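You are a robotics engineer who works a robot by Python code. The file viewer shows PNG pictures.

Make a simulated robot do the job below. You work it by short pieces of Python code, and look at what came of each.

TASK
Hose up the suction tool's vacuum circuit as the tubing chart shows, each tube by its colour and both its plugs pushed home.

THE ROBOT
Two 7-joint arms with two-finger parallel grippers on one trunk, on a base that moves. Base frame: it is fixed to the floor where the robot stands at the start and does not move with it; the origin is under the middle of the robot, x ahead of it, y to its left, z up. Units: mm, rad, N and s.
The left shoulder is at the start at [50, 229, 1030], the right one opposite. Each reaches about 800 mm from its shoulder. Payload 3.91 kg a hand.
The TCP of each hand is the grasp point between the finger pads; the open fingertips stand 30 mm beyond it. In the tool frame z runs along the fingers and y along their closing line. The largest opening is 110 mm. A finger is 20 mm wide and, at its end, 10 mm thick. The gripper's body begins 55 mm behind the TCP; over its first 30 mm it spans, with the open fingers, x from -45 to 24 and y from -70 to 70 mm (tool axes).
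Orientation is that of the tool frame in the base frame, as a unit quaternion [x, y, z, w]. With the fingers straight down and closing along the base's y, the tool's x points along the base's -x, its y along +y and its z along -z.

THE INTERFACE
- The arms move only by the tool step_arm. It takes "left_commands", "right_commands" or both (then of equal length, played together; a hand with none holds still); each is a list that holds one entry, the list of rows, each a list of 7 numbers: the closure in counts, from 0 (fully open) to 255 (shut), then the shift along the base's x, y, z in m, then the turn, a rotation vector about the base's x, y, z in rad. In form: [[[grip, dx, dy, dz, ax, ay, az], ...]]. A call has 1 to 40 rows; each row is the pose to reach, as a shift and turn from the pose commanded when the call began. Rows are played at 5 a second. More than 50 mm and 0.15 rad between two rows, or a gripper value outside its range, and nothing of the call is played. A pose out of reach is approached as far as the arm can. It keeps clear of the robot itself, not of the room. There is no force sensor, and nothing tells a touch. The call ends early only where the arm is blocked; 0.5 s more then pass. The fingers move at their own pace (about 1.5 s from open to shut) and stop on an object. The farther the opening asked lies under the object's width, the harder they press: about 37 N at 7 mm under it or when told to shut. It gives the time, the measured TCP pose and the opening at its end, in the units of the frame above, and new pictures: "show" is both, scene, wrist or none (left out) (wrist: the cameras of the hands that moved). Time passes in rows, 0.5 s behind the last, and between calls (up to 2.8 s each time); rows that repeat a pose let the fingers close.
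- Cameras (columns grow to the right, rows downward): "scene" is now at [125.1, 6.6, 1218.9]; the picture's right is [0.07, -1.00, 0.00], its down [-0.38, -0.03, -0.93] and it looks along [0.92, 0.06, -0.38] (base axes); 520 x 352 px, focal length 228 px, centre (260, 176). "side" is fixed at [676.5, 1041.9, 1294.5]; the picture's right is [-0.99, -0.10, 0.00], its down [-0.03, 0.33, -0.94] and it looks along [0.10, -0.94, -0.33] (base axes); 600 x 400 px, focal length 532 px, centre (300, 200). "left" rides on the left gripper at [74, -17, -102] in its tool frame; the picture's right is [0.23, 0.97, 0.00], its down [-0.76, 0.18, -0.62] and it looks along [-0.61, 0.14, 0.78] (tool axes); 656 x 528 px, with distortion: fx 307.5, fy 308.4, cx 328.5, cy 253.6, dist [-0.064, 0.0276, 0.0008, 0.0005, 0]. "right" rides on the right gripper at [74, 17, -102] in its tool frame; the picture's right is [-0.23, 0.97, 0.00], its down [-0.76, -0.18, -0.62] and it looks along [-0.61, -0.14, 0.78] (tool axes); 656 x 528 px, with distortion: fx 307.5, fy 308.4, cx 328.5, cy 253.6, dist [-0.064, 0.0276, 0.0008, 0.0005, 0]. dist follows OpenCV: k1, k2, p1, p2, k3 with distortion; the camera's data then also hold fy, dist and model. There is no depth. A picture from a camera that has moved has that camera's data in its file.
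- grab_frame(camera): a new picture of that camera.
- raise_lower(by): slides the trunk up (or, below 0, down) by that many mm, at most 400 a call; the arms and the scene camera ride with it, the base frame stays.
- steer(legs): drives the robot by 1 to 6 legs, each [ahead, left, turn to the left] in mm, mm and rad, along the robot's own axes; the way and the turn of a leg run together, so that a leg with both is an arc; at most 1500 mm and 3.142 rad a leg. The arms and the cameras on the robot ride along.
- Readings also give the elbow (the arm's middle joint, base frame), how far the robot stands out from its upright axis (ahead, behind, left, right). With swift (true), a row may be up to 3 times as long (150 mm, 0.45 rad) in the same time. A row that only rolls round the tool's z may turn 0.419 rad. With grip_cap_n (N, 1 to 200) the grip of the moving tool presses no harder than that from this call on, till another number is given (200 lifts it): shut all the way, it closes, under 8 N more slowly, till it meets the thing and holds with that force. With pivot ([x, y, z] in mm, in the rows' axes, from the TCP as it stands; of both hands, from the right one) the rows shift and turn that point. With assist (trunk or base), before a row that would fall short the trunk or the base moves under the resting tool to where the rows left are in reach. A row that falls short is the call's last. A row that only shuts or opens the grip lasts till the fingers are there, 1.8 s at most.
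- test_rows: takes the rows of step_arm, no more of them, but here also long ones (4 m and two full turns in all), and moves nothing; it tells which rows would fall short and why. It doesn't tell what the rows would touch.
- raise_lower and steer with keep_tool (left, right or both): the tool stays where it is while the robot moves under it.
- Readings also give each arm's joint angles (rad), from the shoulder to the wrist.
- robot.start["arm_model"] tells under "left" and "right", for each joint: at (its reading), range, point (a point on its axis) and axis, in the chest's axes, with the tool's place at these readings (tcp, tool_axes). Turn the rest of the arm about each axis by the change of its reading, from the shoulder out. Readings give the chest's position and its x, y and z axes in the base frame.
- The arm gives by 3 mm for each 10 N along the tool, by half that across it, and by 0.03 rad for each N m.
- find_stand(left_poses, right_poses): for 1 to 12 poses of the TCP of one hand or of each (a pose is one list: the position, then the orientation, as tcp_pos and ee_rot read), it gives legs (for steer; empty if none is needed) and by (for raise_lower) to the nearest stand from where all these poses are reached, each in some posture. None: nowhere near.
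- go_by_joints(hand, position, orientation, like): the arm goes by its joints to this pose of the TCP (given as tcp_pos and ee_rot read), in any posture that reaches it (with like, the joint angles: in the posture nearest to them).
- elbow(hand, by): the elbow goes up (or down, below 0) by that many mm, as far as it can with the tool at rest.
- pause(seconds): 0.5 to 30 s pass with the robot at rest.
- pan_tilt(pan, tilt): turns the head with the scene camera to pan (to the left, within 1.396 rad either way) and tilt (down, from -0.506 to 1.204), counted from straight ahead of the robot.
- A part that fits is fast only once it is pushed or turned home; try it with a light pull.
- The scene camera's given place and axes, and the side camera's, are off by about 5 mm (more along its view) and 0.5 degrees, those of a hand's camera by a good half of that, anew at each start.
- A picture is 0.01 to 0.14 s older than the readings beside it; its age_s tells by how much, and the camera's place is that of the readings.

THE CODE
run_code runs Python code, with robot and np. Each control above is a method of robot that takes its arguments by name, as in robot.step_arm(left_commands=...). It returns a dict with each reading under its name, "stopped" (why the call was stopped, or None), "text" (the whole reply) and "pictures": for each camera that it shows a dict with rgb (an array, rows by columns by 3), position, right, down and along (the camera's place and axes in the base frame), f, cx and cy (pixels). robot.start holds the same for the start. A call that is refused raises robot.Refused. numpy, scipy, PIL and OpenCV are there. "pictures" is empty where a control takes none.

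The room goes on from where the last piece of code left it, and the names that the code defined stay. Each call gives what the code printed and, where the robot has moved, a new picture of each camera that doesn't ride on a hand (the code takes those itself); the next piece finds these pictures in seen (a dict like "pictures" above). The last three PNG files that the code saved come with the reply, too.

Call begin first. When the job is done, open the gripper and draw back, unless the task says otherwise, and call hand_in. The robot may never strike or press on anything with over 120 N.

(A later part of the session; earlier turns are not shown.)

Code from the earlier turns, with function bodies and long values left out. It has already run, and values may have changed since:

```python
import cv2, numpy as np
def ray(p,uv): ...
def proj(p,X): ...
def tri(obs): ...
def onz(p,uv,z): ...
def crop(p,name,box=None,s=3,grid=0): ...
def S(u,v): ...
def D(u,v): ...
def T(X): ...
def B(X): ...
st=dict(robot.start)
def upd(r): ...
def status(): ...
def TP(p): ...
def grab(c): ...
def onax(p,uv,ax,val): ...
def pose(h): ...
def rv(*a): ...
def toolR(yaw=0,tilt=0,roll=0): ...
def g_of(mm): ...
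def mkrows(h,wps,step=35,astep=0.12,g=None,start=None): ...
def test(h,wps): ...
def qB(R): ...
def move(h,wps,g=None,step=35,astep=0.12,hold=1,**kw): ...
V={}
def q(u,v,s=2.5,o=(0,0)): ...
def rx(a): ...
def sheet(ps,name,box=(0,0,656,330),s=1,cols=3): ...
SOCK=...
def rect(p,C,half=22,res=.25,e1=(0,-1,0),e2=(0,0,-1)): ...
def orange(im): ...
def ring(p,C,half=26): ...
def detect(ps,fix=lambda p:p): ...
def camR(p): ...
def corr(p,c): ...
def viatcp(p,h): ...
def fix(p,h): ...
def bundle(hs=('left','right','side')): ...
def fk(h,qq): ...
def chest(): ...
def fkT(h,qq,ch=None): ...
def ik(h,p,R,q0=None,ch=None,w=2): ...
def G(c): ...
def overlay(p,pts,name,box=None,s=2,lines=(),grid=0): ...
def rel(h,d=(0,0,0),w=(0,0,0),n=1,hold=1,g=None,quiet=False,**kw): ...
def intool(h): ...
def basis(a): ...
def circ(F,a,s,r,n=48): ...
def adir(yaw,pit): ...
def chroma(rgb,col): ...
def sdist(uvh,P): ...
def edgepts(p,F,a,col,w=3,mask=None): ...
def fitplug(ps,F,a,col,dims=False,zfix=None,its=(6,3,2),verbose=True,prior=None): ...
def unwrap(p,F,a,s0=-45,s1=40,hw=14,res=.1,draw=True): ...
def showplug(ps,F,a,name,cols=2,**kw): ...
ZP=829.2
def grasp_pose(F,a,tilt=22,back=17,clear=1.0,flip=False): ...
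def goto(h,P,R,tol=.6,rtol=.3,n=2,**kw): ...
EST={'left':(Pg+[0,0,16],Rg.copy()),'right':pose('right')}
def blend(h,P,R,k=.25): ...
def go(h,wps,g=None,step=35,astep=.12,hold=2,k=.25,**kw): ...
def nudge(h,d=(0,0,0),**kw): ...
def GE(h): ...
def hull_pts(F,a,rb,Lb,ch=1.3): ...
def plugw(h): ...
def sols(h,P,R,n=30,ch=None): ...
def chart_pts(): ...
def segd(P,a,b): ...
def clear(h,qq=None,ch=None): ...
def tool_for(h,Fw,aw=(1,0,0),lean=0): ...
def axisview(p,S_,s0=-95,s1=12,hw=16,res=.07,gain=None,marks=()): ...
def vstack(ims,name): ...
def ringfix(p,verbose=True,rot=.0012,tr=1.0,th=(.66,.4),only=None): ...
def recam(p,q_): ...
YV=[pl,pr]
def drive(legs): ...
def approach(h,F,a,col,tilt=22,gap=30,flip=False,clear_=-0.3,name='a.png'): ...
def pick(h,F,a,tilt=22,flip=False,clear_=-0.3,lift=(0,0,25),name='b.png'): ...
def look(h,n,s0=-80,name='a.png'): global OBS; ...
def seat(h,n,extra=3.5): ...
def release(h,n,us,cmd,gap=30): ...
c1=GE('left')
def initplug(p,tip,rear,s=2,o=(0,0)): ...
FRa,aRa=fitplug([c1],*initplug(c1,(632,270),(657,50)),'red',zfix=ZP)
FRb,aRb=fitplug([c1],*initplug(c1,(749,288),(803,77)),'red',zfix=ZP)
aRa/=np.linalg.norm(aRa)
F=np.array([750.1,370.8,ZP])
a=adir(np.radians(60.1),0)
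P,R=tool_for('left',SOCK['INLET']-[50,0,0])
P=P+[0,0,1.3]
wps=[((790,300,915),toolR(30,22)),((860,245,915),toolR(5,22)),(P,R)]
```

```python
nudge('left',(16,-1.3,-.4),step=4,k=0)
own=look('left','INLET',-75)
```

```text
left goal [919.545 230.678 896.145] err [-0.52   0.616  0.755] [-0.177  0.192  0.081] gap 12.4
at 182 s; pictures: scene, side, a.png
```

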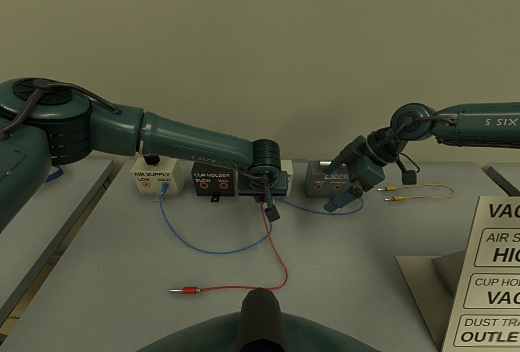

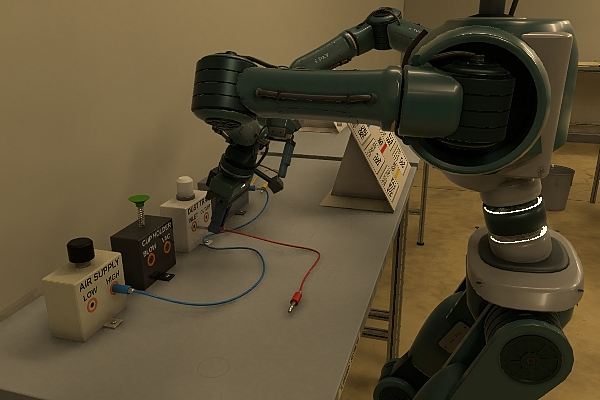

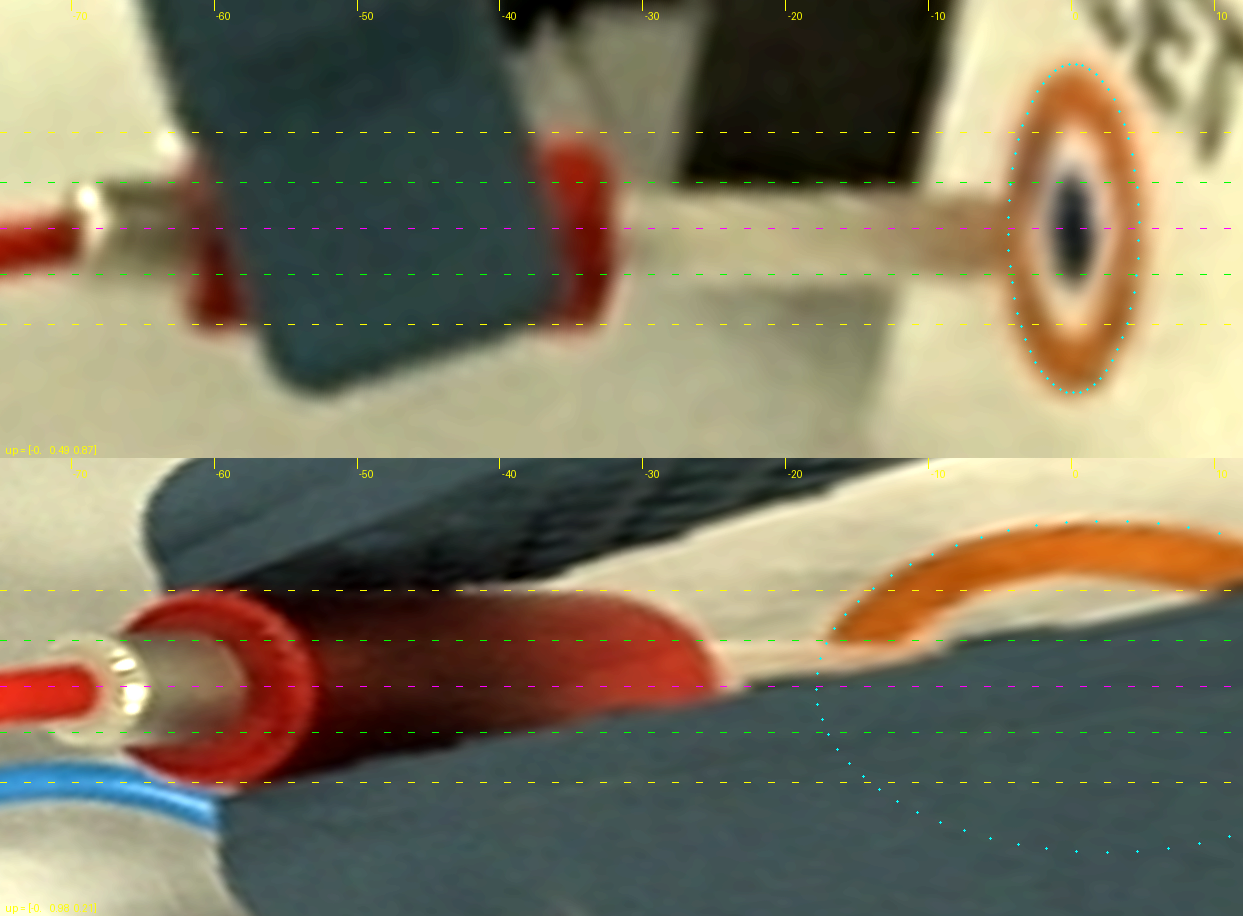

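```python
def push(h,n,trim,togo):
    nudge(h,(1,*trim),k=0,hold=1)
    nudge(h,(togo-16,0,0),step=2,k=0)
    lag=EST[h][0][0]-pose(h)[0][0];print('lag',lag)
    if lag>2.4:
        look(h,n,-60,'a.png');return False
    nudge(h,(18.5,0,0),step=1.5,k=0)
    return True
if push('left','INLET',(.1,.6),34):
    us,cmd=seat('left','INLET',2.5)
```

```text
left goal [920.545 230.778 896.745] err [ 0.266  0.762 -0.845] [-0.054  0.091  0.105] gap 12.4
left goal [938.545 230.778 896.745] err [-2.653  0.747  0.455] [-0.201  0.438  0.088] gap 12.4
lag 2.652502153985324
at 185 s; pictures: scene, side, a.png
```

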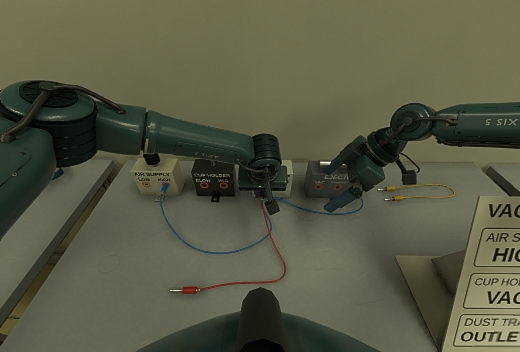

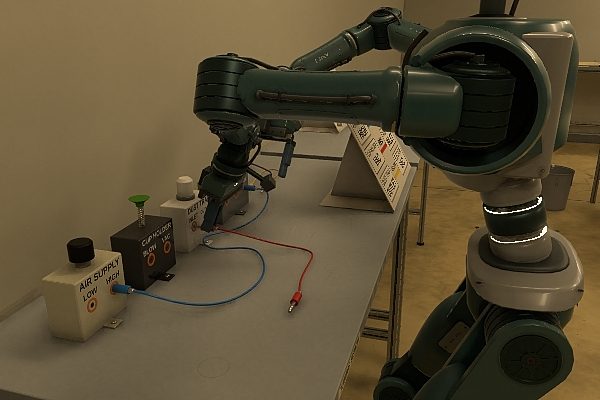

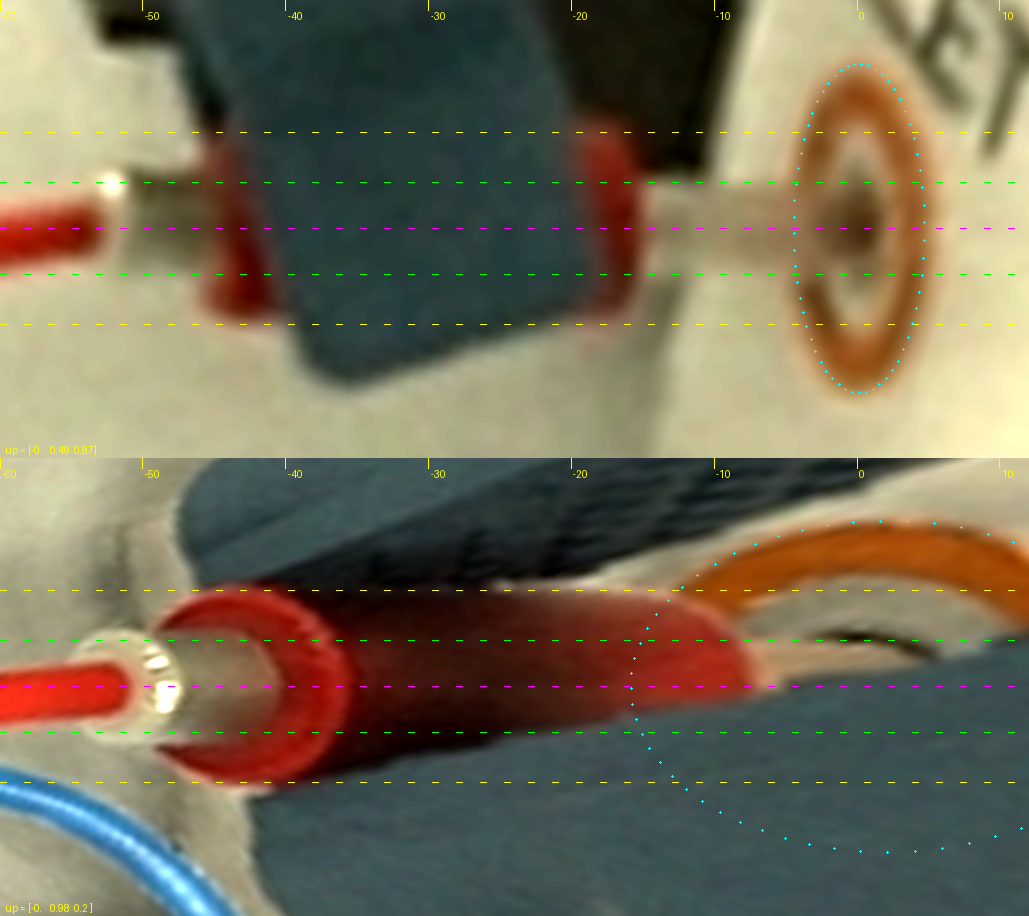

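```python
nudge('left',(18,0,0),step=1.5,k=0)
us,cmd=seat('left','INLET',2.5)
```

```text
left goal [956.545 230.778 896.745] err [-3.711  0.076  0.955] [0.135 0.47  0.153] gap 12.4
left goal [959.045 230.778 896.745] err [-5.467 -0.085 -0.145] [0.348 0.604 0.194] gap 12.4
left goal [960.245 230.778 896.745] err [-6.667 -0.085 -0.145] [0.348 0.604 0.194] gap 12.4
stop at 953.5788063555503 953.5788063555503 cmd 960.2454934583858
at 190 s; pictures: scene, side, a.png
```

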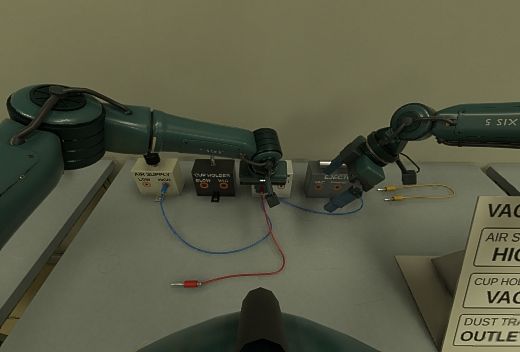

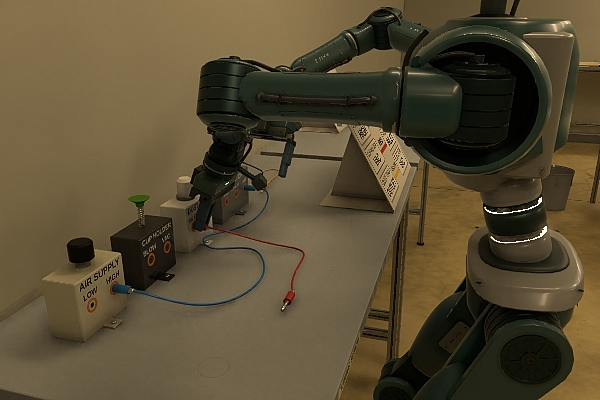

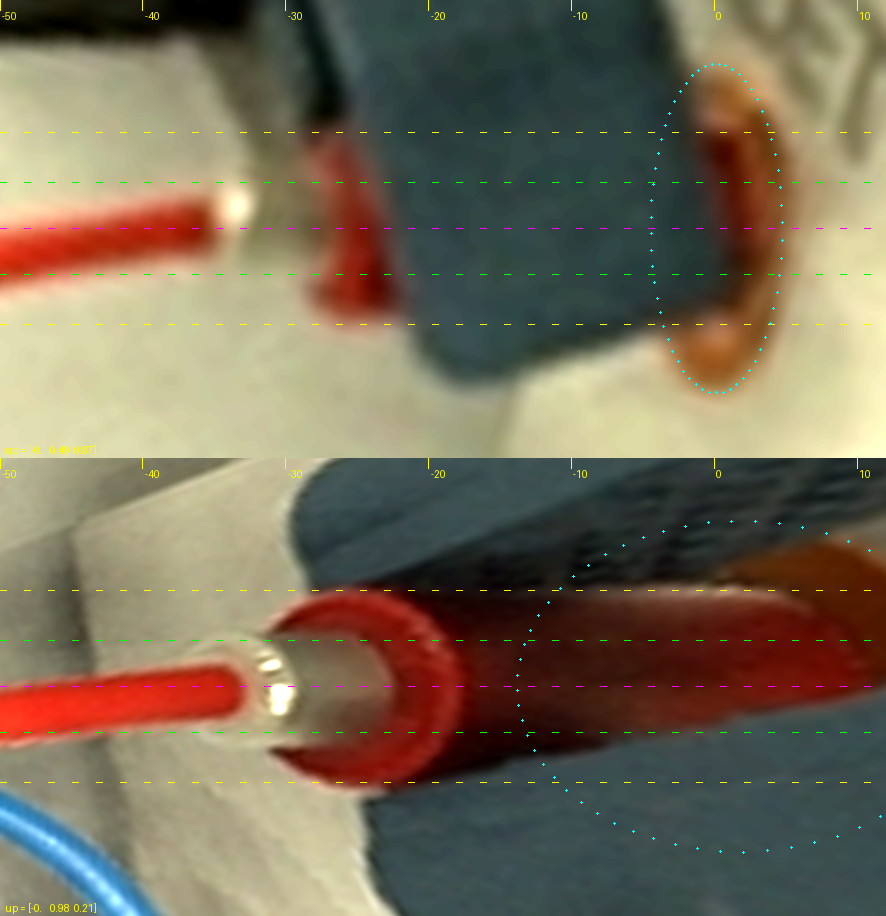

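```python
release('left','INLET',us,cmd)
sd=G('side');t_=onz(sd,(282,310),ZP);r_=onz(sd,(293,291),ZP);print(t_,r_)
wps=[((890,260,980),toolR(10,22)),((790,380,970),toolR(60,18)),((735,405,940),toolR(95,12))]
test('left',wps)
go('left',wps,step=25)
c1=GE('left');crop(c1,'a.png',(0,0,656,330),2,50);status()
```

```text
left goal [951.579 230.778 896.745] err [1.962 0.112 0.355] [-0.134 -0.256  0.09 ] gap 12.4
pull test: tcp 953.5405436929857 stop 953.5788063555503
left goal [959.245 230.778 896.745] err [-5.274 -0.008  0.855] [0.135 0.47  0.153] gap 12.4
left goal [954.179 230.778 896.745] err [-0.442  0.15   0.655] [0.08  0.104 0.015] gap 12.4
left goal [954.179 230.778 896.745] err [0.798 1.105 0.555] [0.08  0.104 0.015] gap 30.5
left goal [943.153 231.067 924.704] err [-1.053 -1.592 -0.504] [0.06  0.078 0.011] gap 30.5
[719.496 430.648 829.2  ] [721.154 365.739 829.2  ]
every row is in reach
left goal [735. 405. 940.] err [-0.847  0.136  1.   ] [-0.221  0.024  0.085] gap 30.5
t 199.9 base(table) [405.477 236.848] 0.007 chest z 1186.2 out [552.0, 295.0, 479.0, 526.0]
left tcp [734.153 405.136 941.   ] gap 30.5 elbow [ 706.243  649.205 1224.8  ] q [1.756, 0.684, -1.991, 2.236, -1.635, 1.45, 0.047]
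right tcp [889.914  65.462 974.3  ] gap 109.9 elbow [ 664.826 -211.415 1253.9  ] q [1.944, 0.853, -2.224, 1.766, -0.979, 0.771, 2.309]
at 200 s; pictures: scene, side, b.png, a.png
```

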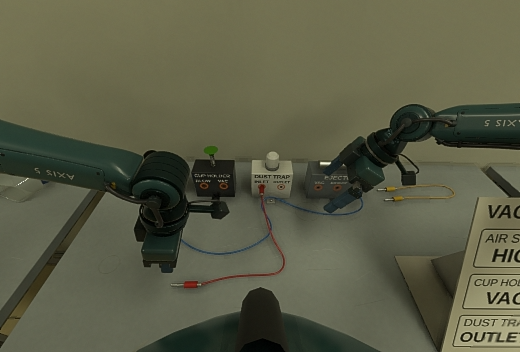

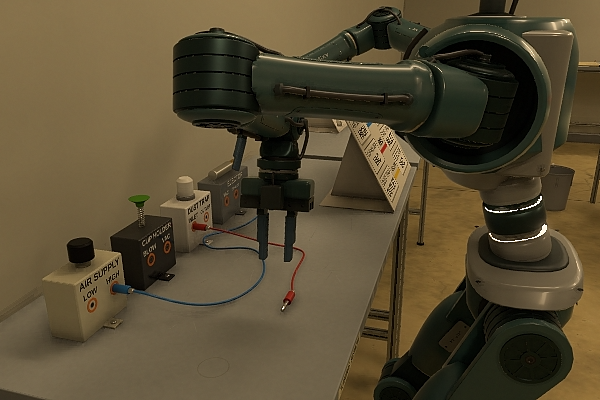

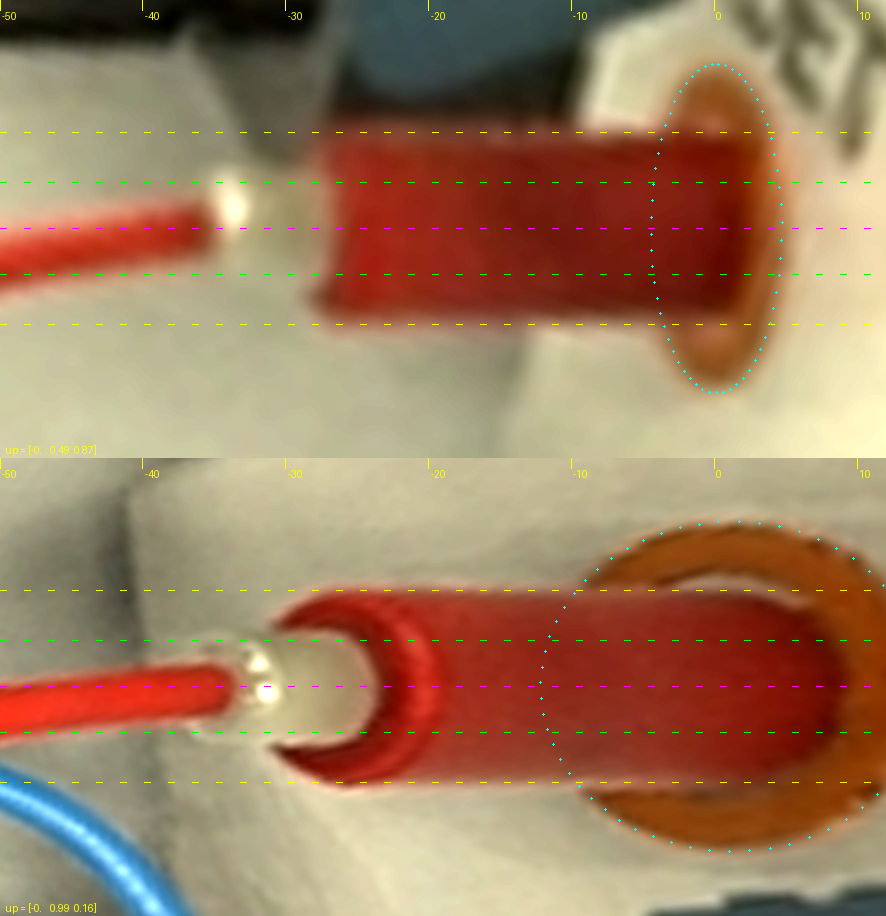

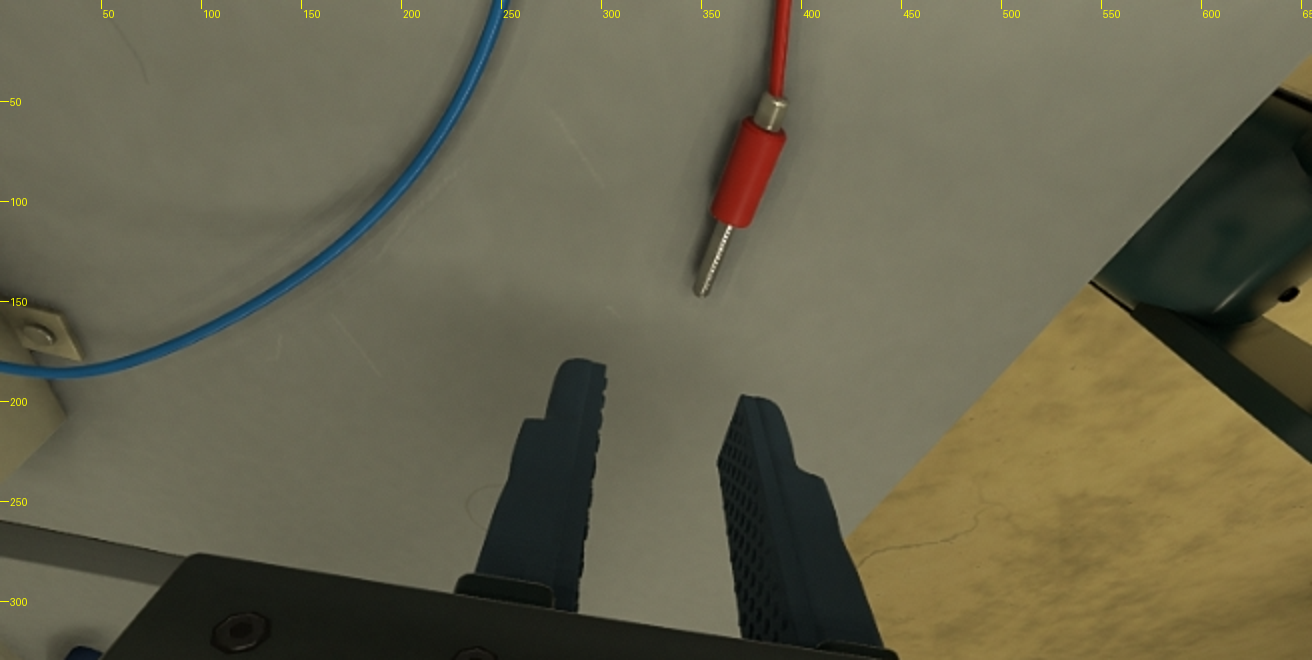

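```python
FRb,aRb=fitplug([c1],*initplug(c1,(701,295),(775,96)),'red',zfix=ZP);aRb[2]=0;aRb/=np.linalg.norm(aRb)
F,a=approach('left',FRb,aRb,'red')
d=F-FRb;print('diff along/across',d@aRb,np.cross(aRb,d)[2])
if np.linalg.norm(d)<5:
    F2=F-aRb*(d@aRb)*.7;F2[2]=ZP
    pick('left',F2,(a+aRb)/np.linalg.norm(a+aRb),lift=(5,0,35))
status()
```

```text
len 64.324188415207
F [720.237 396.808 829.124] yaw,pitch [91.35  -0.292] dims [ 6.642 28.001] n [127] mad 0.16
left goal [720.826 371.833 875.662] err [-0.639  0.934  0.738] [-0.075  0.082 -0.14 ] gap 30.5
F [719.565 396.614 829.833] yaw,pitch [91.35   2.428] dims [ 6.638 28.001] n [126] mad 0.23
diff along/across -0.1778914838732759 0.6763002939528352
left goal [720.151 371.764 853.662] err [-0.282  0.024 -0.462] [ 0.012  0.012 -0.154] gap 30.5
left goal [720.08  371.77  853.546] err [ 0.102 -0.023 -0.346] [ 0.009  0.009 -0.116] gap 12.2
left goal [725.106 371.764 888.46 ] err [ 0.091 -1.179  0.44 ] [ 0.007  0.007 -0.087] gap 12.2
(array([-14.034,   0.   ,  31.93 ]), array([-0.927,  0.   ,  0.375]))
t 205.9 base(table) [405.477 236.848] 0.007 chest z 1182.5 out [552.0, 295.0, 397.0, 526.0]
left tcp [725.197 370.585 888.9  ] gap 12.2 elbow [ 749.61   574.115 1192.7  ] q [1.642, 0.393, -2.066, 2.098, -1.689, 1.511, 0.164]
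right tcp [889.895  65.56  974.3  ] gap 109.9 elbow [ 662.253 -212.324 1249.7  ] q [1.95, 0.855, -2.222, 1.766, -0.977, 0.778, 2.311]
at 206 s; pictures: scene, side, a.png, b.png
```

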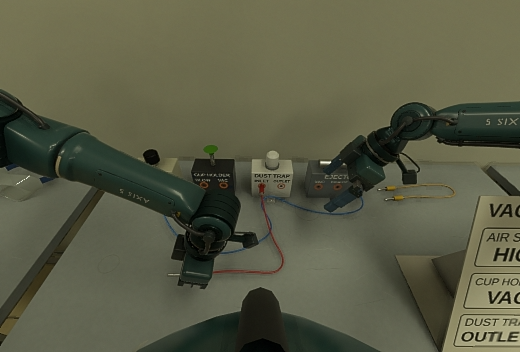

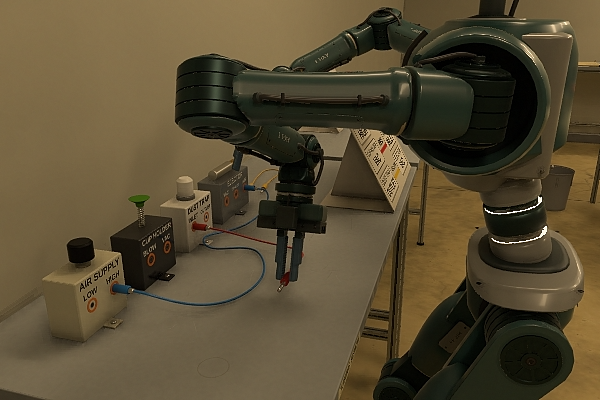

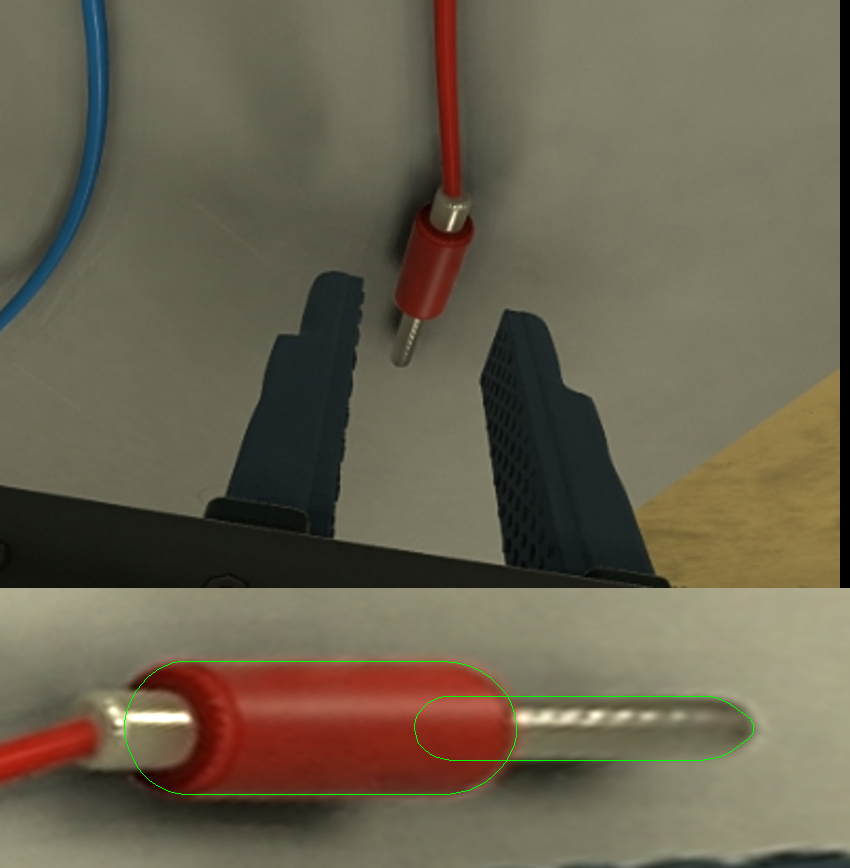

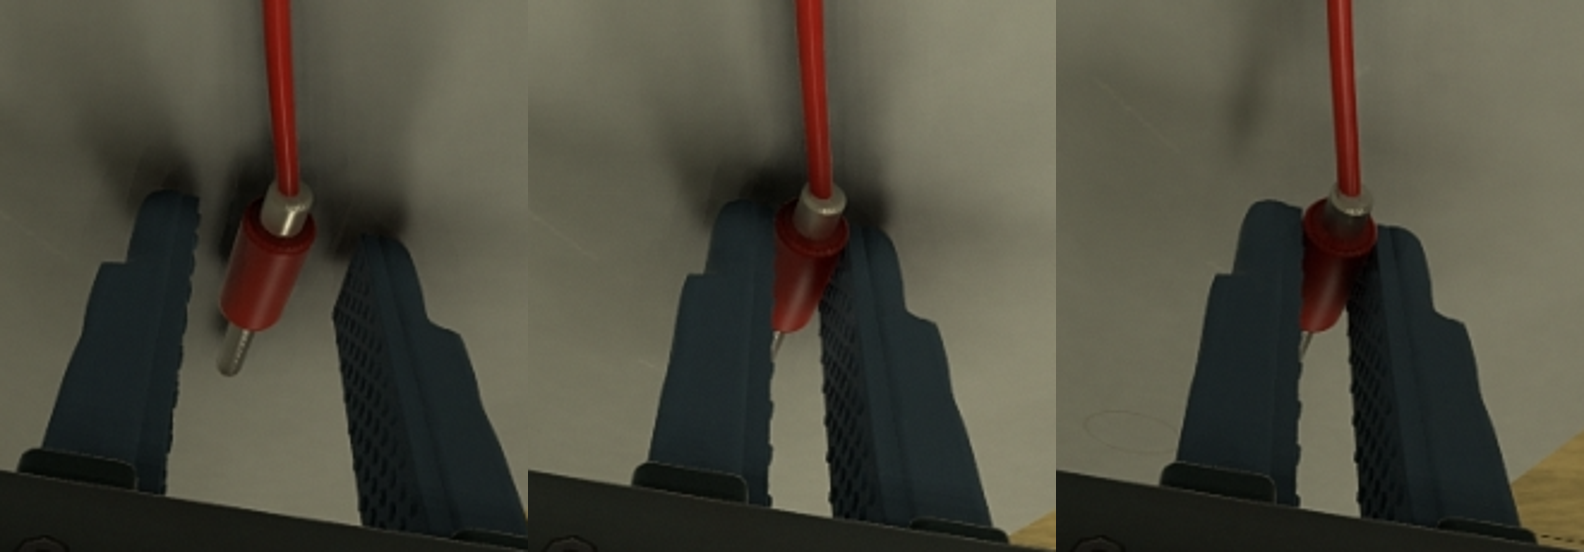

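```python
P,R=tool_for('left',SOCK['cVAC']-[50,0,0]);P=P+[0,-.7,1.]
wps=[((790,380,910),toolR(50,22)),((860,360,910),toolR(10,22)),(P,R)]
go('left',wps,step=15,astep=.08)
go('right',((890,175,970),toolR(80,30)),step=25)
OBS,_=ringfix(GE('right'),tr=1.5,only=['OUTLET','cVAC','BLOW','LOW'])
own=look('left','cVAC',-90,'a.png')
crop(G('side'),'c.png',(100,180,400,340),4)
```

```text
left goal [903.307 339.964 895.717] err [1.014 0.228 0.283] [-0.135 -0.133  0.36 ] gap 12.3
right goal [890. 175. 970.] err [-0.866 -0.473  0.2  ] [-0.166 -0.039 -0.228] gap 109.9
rings ['BLOW', 'cVAC', 'OUTLET'] cam shift [ 1.658  0.057 -0.548] rot [-0.058 -0.007  0.031] rms 0.04
at 213 s; pictures: scene, side, a.png, c.png
```

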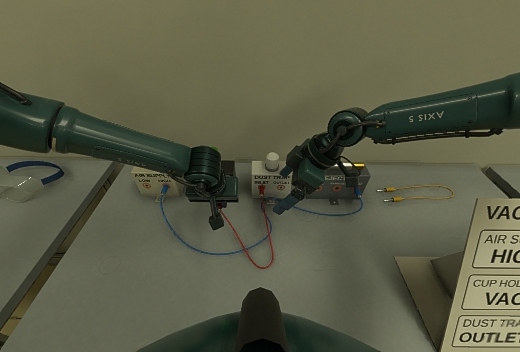

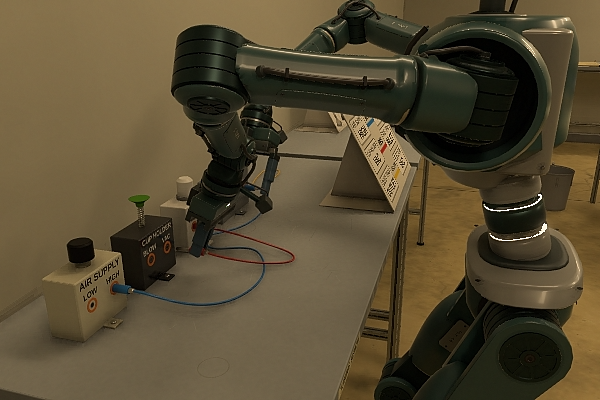

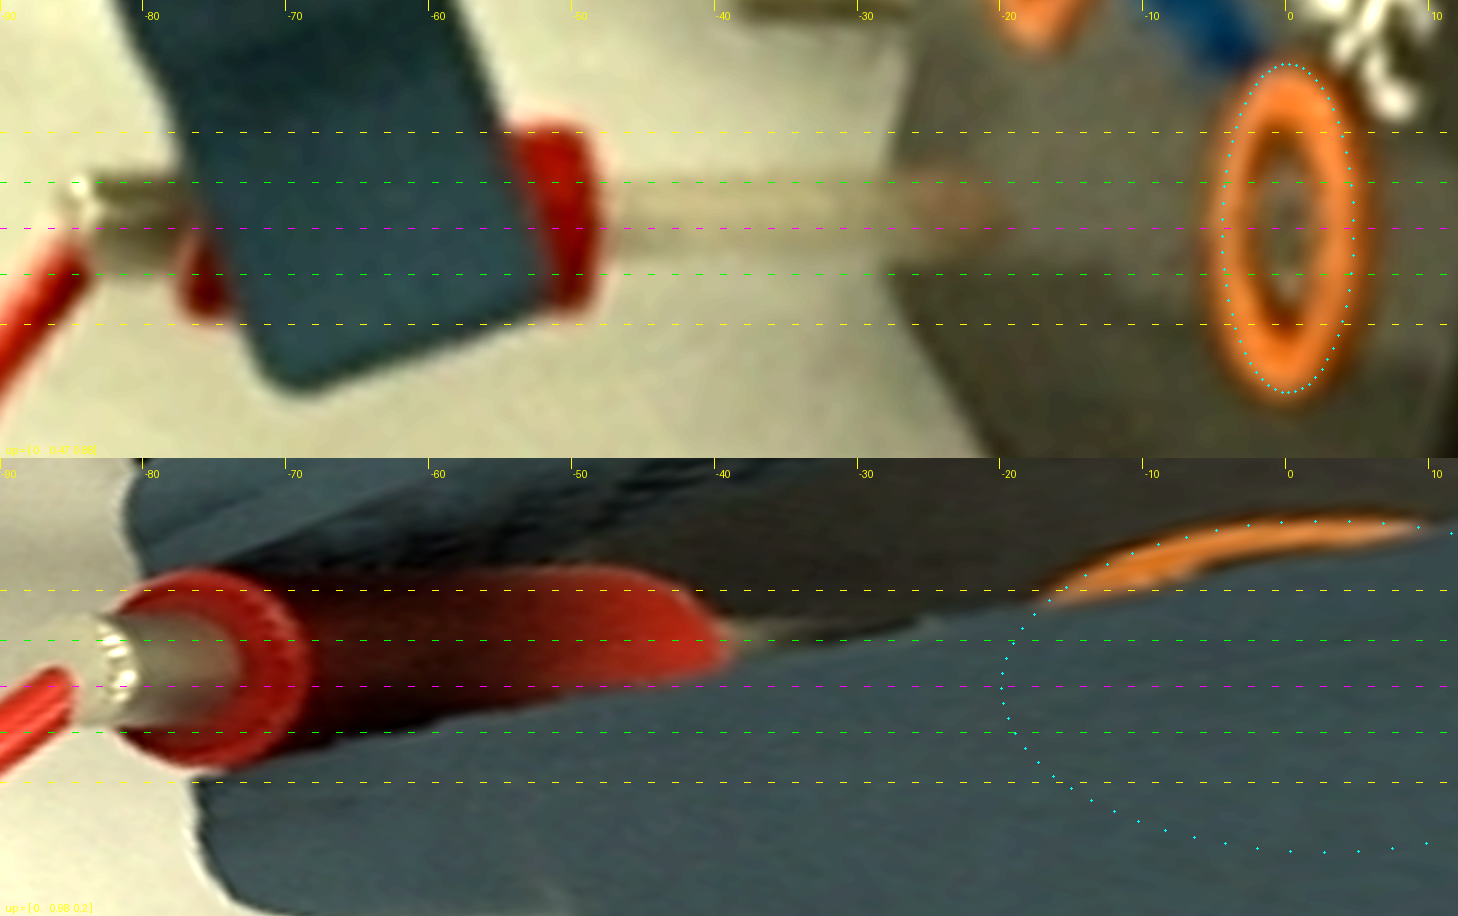

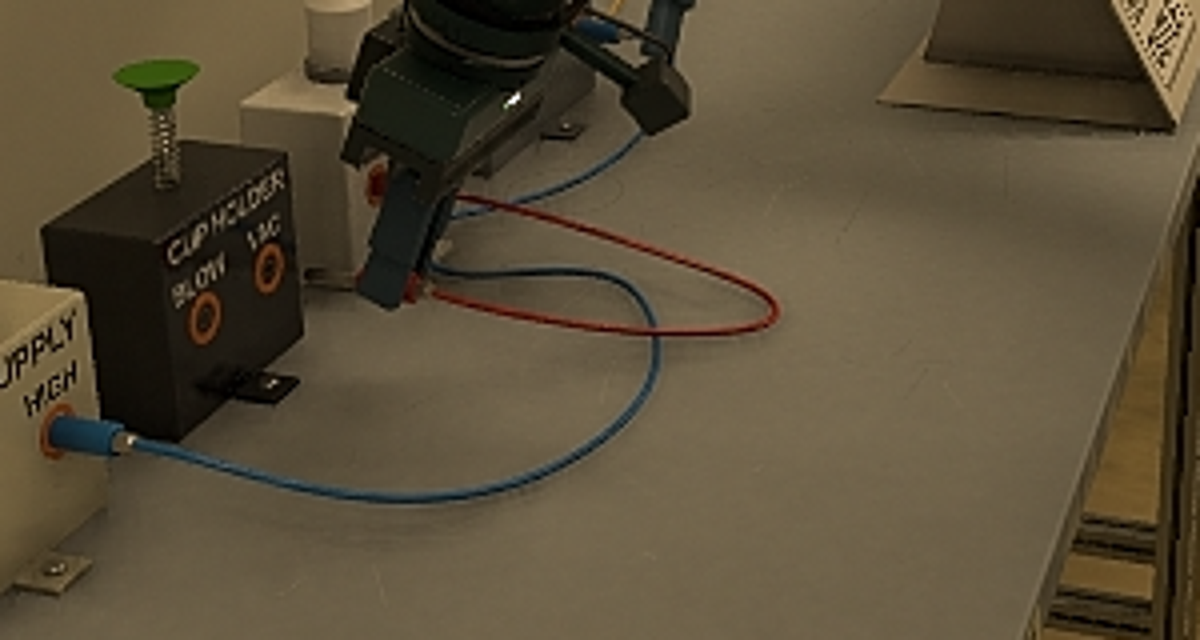

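```python
nudge('left',(15,-1.1,-.3),step=4,k=0)
own=look('left','cVAC',-75)
```

```text
left goal [918.56  338.921 895.488] err [ 1.069 -0.432 -0.688] [-0.101 -0.1    0.27 ] gap 12.3
at 214 s; pictures: scene, side, a.png
```

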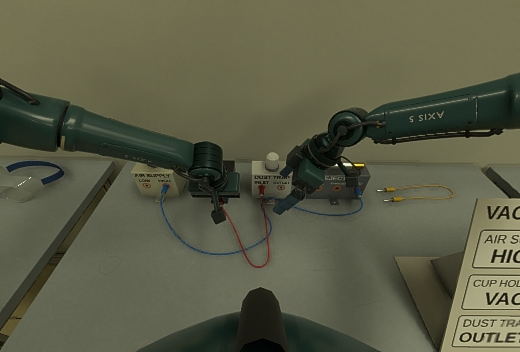

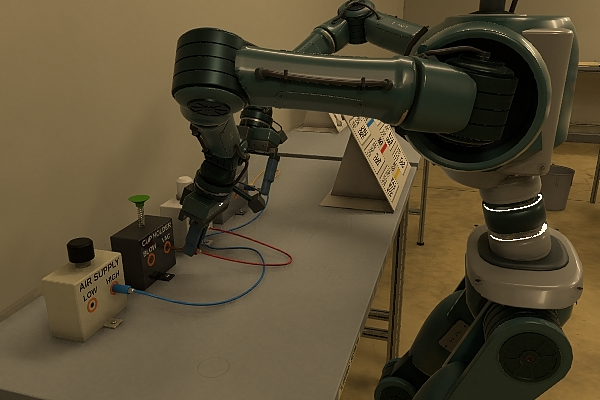

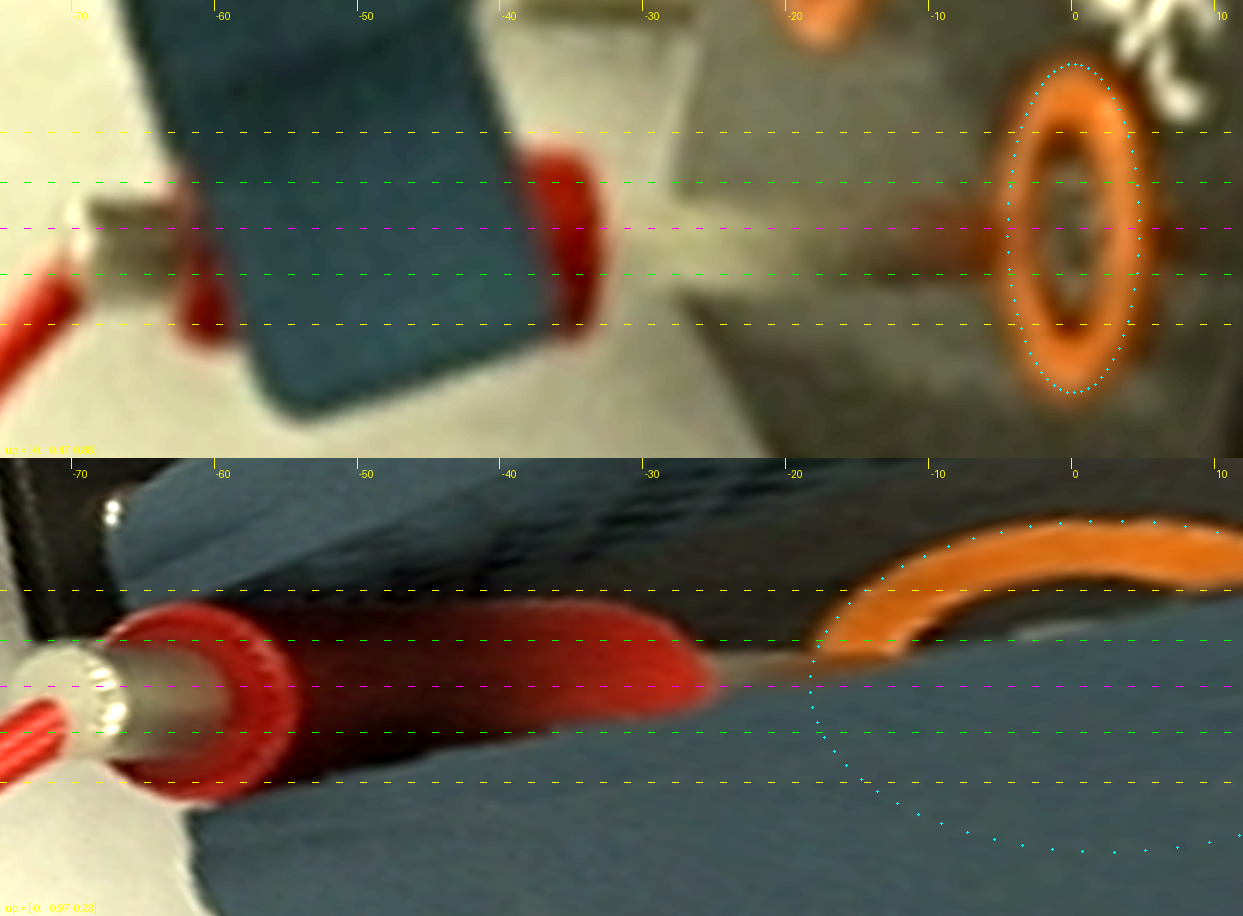

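```python
nudge('left',(1.5,.7,.7),step=4,k=0)
own=look('left','cVAC',-75)
```

```text
left goal [920.06  339.621 896.188] err [ 1.163  0.096 -1.188] [-0.101 -0.1    0.27 ] gap 12.3
at 215 s; pictures: scene, side, a.png
```

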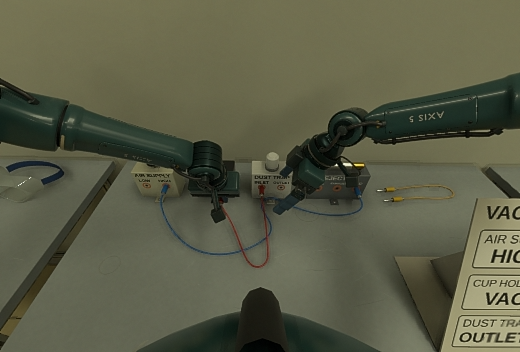

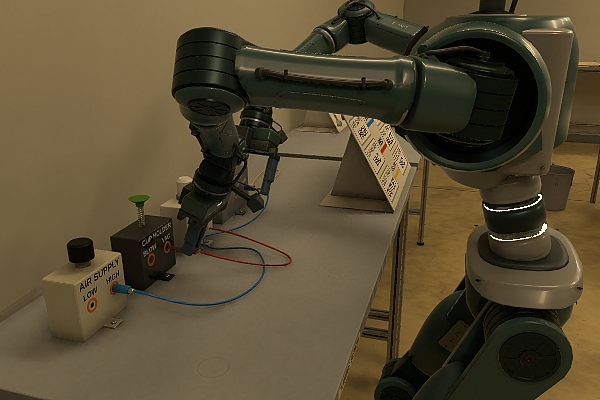

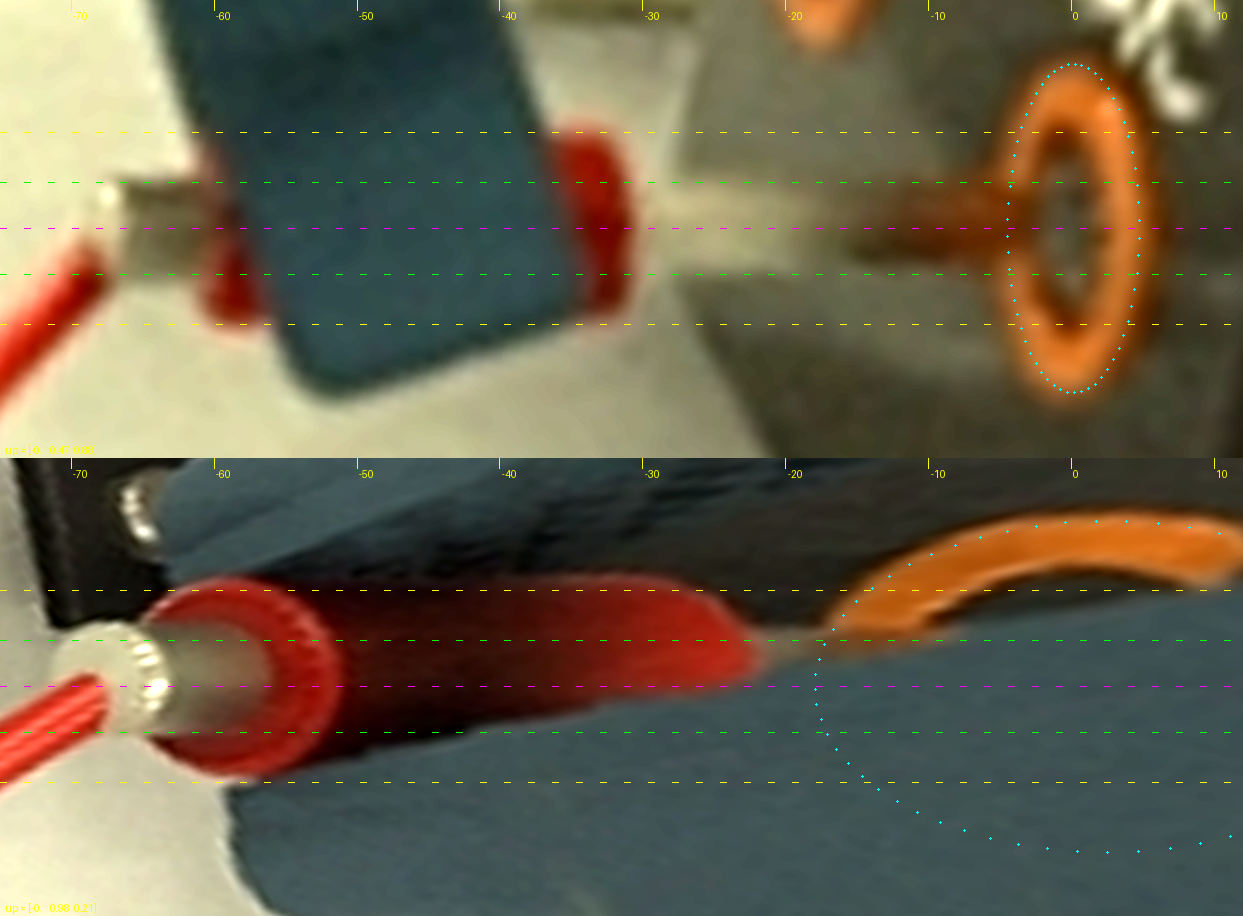

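```python
if push('left','cVAC',(-.2,-.2),32.5):
    us,cmd=seat('left','cVAC',2.5)
```

```text
left goal [921.06  339.421 895.988] err [-0.483  0.476 -0.288] [-0.101 -0.1    0.27 ] gap 12.3
left goal [937.56  339.421 895.988] err [-2.318 -0.538 -0.288] [-0.013  0.157  0.298] gap 12.3
lag 2.3182836328268195
left goal [956.06  339.421 895.988] err [-3.493  1.005  0.312] [-0.013  0.609  0.066] gap 12.3
left goal [958.56  339.421 895.988] err [-4.902 -0.412  1.212] [0.211 0.631 0.11 ] gap 12.3
left goal [959.76  339.421 895.988] err [-6.102 -0.412  1.312] [0.211 0.631 0.11 ] gap 12.3
stop at 953.6580048103268 953.6580048103268 cmd 959.7601479246134
at 223 s; pictures: scene, side, a.png
```

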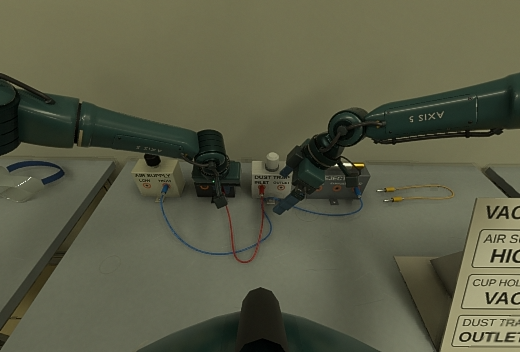

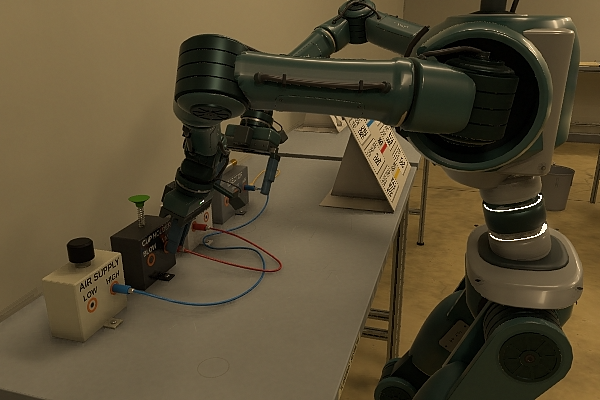

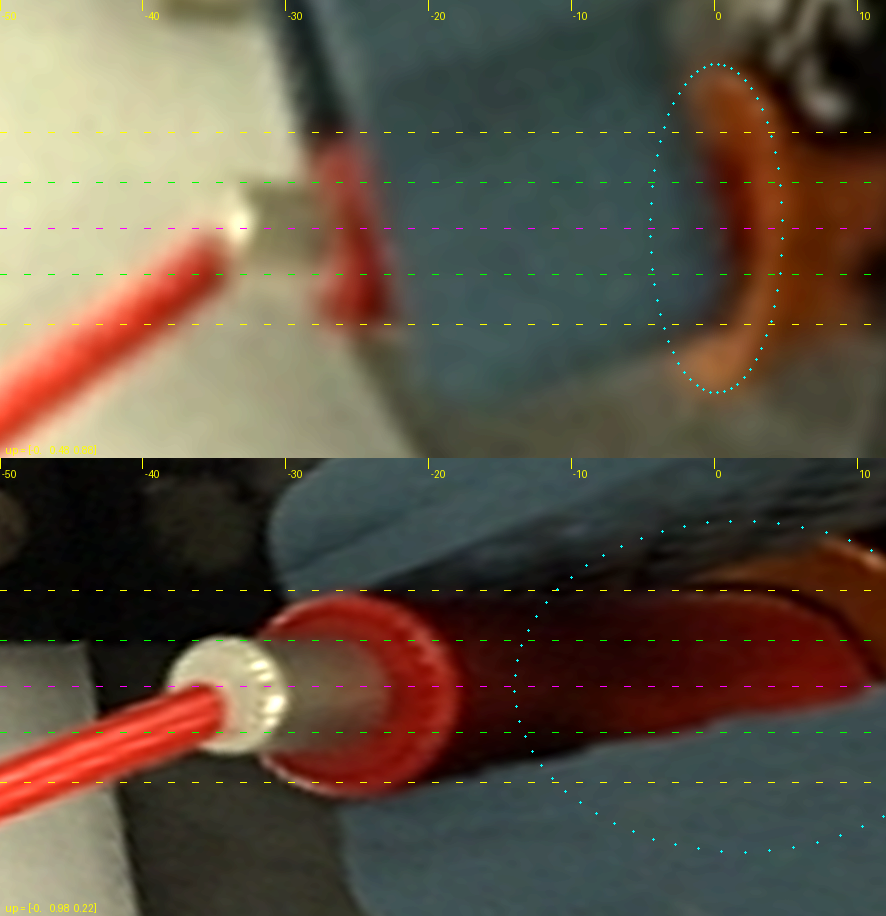

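```python
release('left','cVAC',us,cmd)
go('left',[((890,380,1000),toolR(0,22)),((800,480,1060),toolR(10,22))],step=30)
pY=YV[1]
FY1,aY1=fitplug(YV,np.array([984,-165,ZP]),adir(np.radians(98),0),'yellow',zfix=ZP,its=(12,8,4,2))
FY2,aY2=fitplug(YV,np.array([1023,-160,ZP]),adir(np.radians(98),0),'yellow',zfix=ZP,its=(12,8,4,2))
showplug(YV,FY1,aY1,'a.png')
for bu,bv,cz in[(405,110,1190),(405,110,1270),(420,110,1270),(420,50,1270),(420,0,1270),(420,180,1250)]:
    ch=(np.array([bu,bv,cz],float),np.eye(3))
    for tilt in(0,10,22):
        P,R=grasp_pose(FY1,aY1,tilt)
        x,e=ik('right',P,R,[1.6,.7,-2.1,.8,-.9,1,1.8],ch,w=1);print(bu,bv,cz,tilt,round(e,1),x,clear('right',x,ch))
```

```text
left goal [951.658 339.421 895.988] err [ 1.667 -0.273  0.812] [-0.014 -0.091 -0.178] gap 12.3
pull test: tcp 953.3252834418793 stop 953.6580048103268
left goal [958.76  339.421 895.988] err [-5.2   -0.431  1.112] [ 0.265  0.523 -0.112] gap 12.3
left goal [954.258 339.421 895.988] err [-0.835 -0.254  0.912] [ 0.155  0.264 -0.028] gap 12.3
left goal [954.258 339.421 895.988] err [ 0.968 -0.616 -0.588] [ 0.054  0.141 -0.048] gap 30.1
left goal [943.261 339.262 923.656] err [ 0.008  0.779 -1.156] [ 0.041  0.106 -0.036] gap 30.1
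left goal [ 800.  480. 1060.] err [ 0.689 -0.154 -0.1  ] [-0.246 -0.059 -0.07 ] gap 30.1
F [ 973.562 -162.387  828.576] yaw,pitch [96.088 -2.566] dims [ 6.646 28.001] n [119, 88] mad 0.55
F [1012.926 -156.887  828.832] yaw,pitch [95.432 -1.515] dims [ 6.644 28.   ] n [103, 93] mad 0.38
405 110 1190 0 0.0 [ 1.637  0.532 -2.285  1.083 -1.152  1.014  1.873] {'upper': 47, 'fore': 24, 'hand': 158, 'cam': 206, 'elbow': array([ 730., -263., 1195.])}
405 110 1190 10 0.0 [ 1.575  0.6   -2.178  1.013 -1.019  1.041  1.687] {'upper': 35, 'fore': 11, 'hand': 162, 'cam': 215, 'elbow': array([ 720., -280., 1180.])}
405 110 1190 22 0.0 [ 1.475  0.64  -2.041  0.877 -0.85   1.126  1.465] {'upper': 17, 'fore': -9, 'hand': 169, 'cam': 228, 'elbow': array([ 712., -290., 1156.])}
405 110 1270 0 0.0 [ 1.433  0.439 -2.275  0.869 -1.119  0.922  1.786] {'upper': 68, 'fore': 40, 'hand': 158, 'cam': 206, 'elbow': array([ 738., -237., 1218.])}
405 110 1270 10 0.0 [ 1.368  0.495 -2.146  0.779 -0.975  0.97   1.566] {'upper': 55, 'fore': 28, 'hand': 162, 'cam': 215, 'elbow': array([ 728., -251., 1203.])}
405 110 1270 22 0.0 [ 1.262  0.495 -1.986  0.571 -0.797  1.107  1.299] {'upper': 32, 'fore': 7, 'hand': 169, 'cam': 228, 'elbow': array([ 721., -250., 1177.])}
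420 110 1270 0 0.0 [ 1.466  0.483 -2.301  0.984 -1.158  0.884  1.852] {'upper': 77, 'fore': 50, 'hand': 158, 'cam': 206, 'elbow': array([ 749., -250., 1227.])}
420 110 1270 10 0.0 [ 1.4    0.55  -2.173  0.906 -1.008  0.923  1.625] {'upper': 63, 'fore': 37, 'hand': 162, 'cam': 215, 'elbow': array([ 737., -267., 1212.])}
420 110 1270 22 0.0 [ 1.292  0.574 -2.012  0.739 -0.823  1.04   1.357] {'upper': 40, 'fore': 17, 'hand': 169, 'cam': 228, 'elbow': array([ 727., -272., 1188.])}
420 50 1270 0 0.0 [ 1.476  0.375 -2.312  1.008 -1.174  0.88   1.987] {'upper': 78, 'fore': 56, 'hand': 158, 'cam': 206, 'elbow': array([ 761., -279., 1229.])}
420 50 1270 10 0.0 [ 1.421  0.46  -2.198  0.965 -1.039  0.884  1.776] {'upper': 65, 'fore': 44, 'hand': 162, 'cam': 215, 'elbow': array([ 750., -302., 1216.])}
420 50 1270 22 0.0 [ 1.322  0.519 -2.04   0.852 -0.864  0.957  1.512] {'upper': 43, 'fore': 24, 'hand': 169, 'cam': 228, 'elbow': array([ 737., -317., 1193.])}
420 0 1270 0 0.0 [ 1.471  0.272 -2.313  0.989 -1.173  0.889  2.075] {'upper': 76, 'fore': 59, 'hand': 158, 'cam': 206, 'elbow': array([ 770., -298., 1227.])}
420 0 1270 10 0.0 [ 1.427  0.367 -2.209  0.972 -1.053  0.867  1.882] {'upper': 65, 'fore': 49, 'hand': 162, 'cam': 215, 'elbow': array([ 760., -325., 1216.])}
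420 0 1270 22 0.0 [ 1.337  0.446 -2.058  0.895 -0.89   0.907  1.625] {'upper': 44, 'fore': 29, 'hand': 169, 'cam': 228, 'elbow': array([ 747., -347., 1194.])}
420 180 1250 0 0.0 [ 1.489  0.608 -2.279  0.953 -1.132  0.932  1.687] {'upper': 67, 'fore': 36, 'hand': 158, 'cam': 206, 'elbow': array([ 731., -214., 1215.])}
420 180 1250 10 0.0 [ 1.41   0.648 -2.145  0.83  -0.971  1.008  1.457] {'upper': 52, 'fore': 23, 'hand': 163, 'cam': 215, 'elbow': array([ 722., -223., 1198.])}
420 180 1250 22 0.0 [ 1.289  0.621 -1.985  0.577 -0.783  1.18   1.192] {'upper': 25, 'fore': 3, 'hand': 169, 'cam': 228, 'elbow': array([ 720., -215., 1169.])}
at 231 s; pictures: scene, side, b.png, a.png
```

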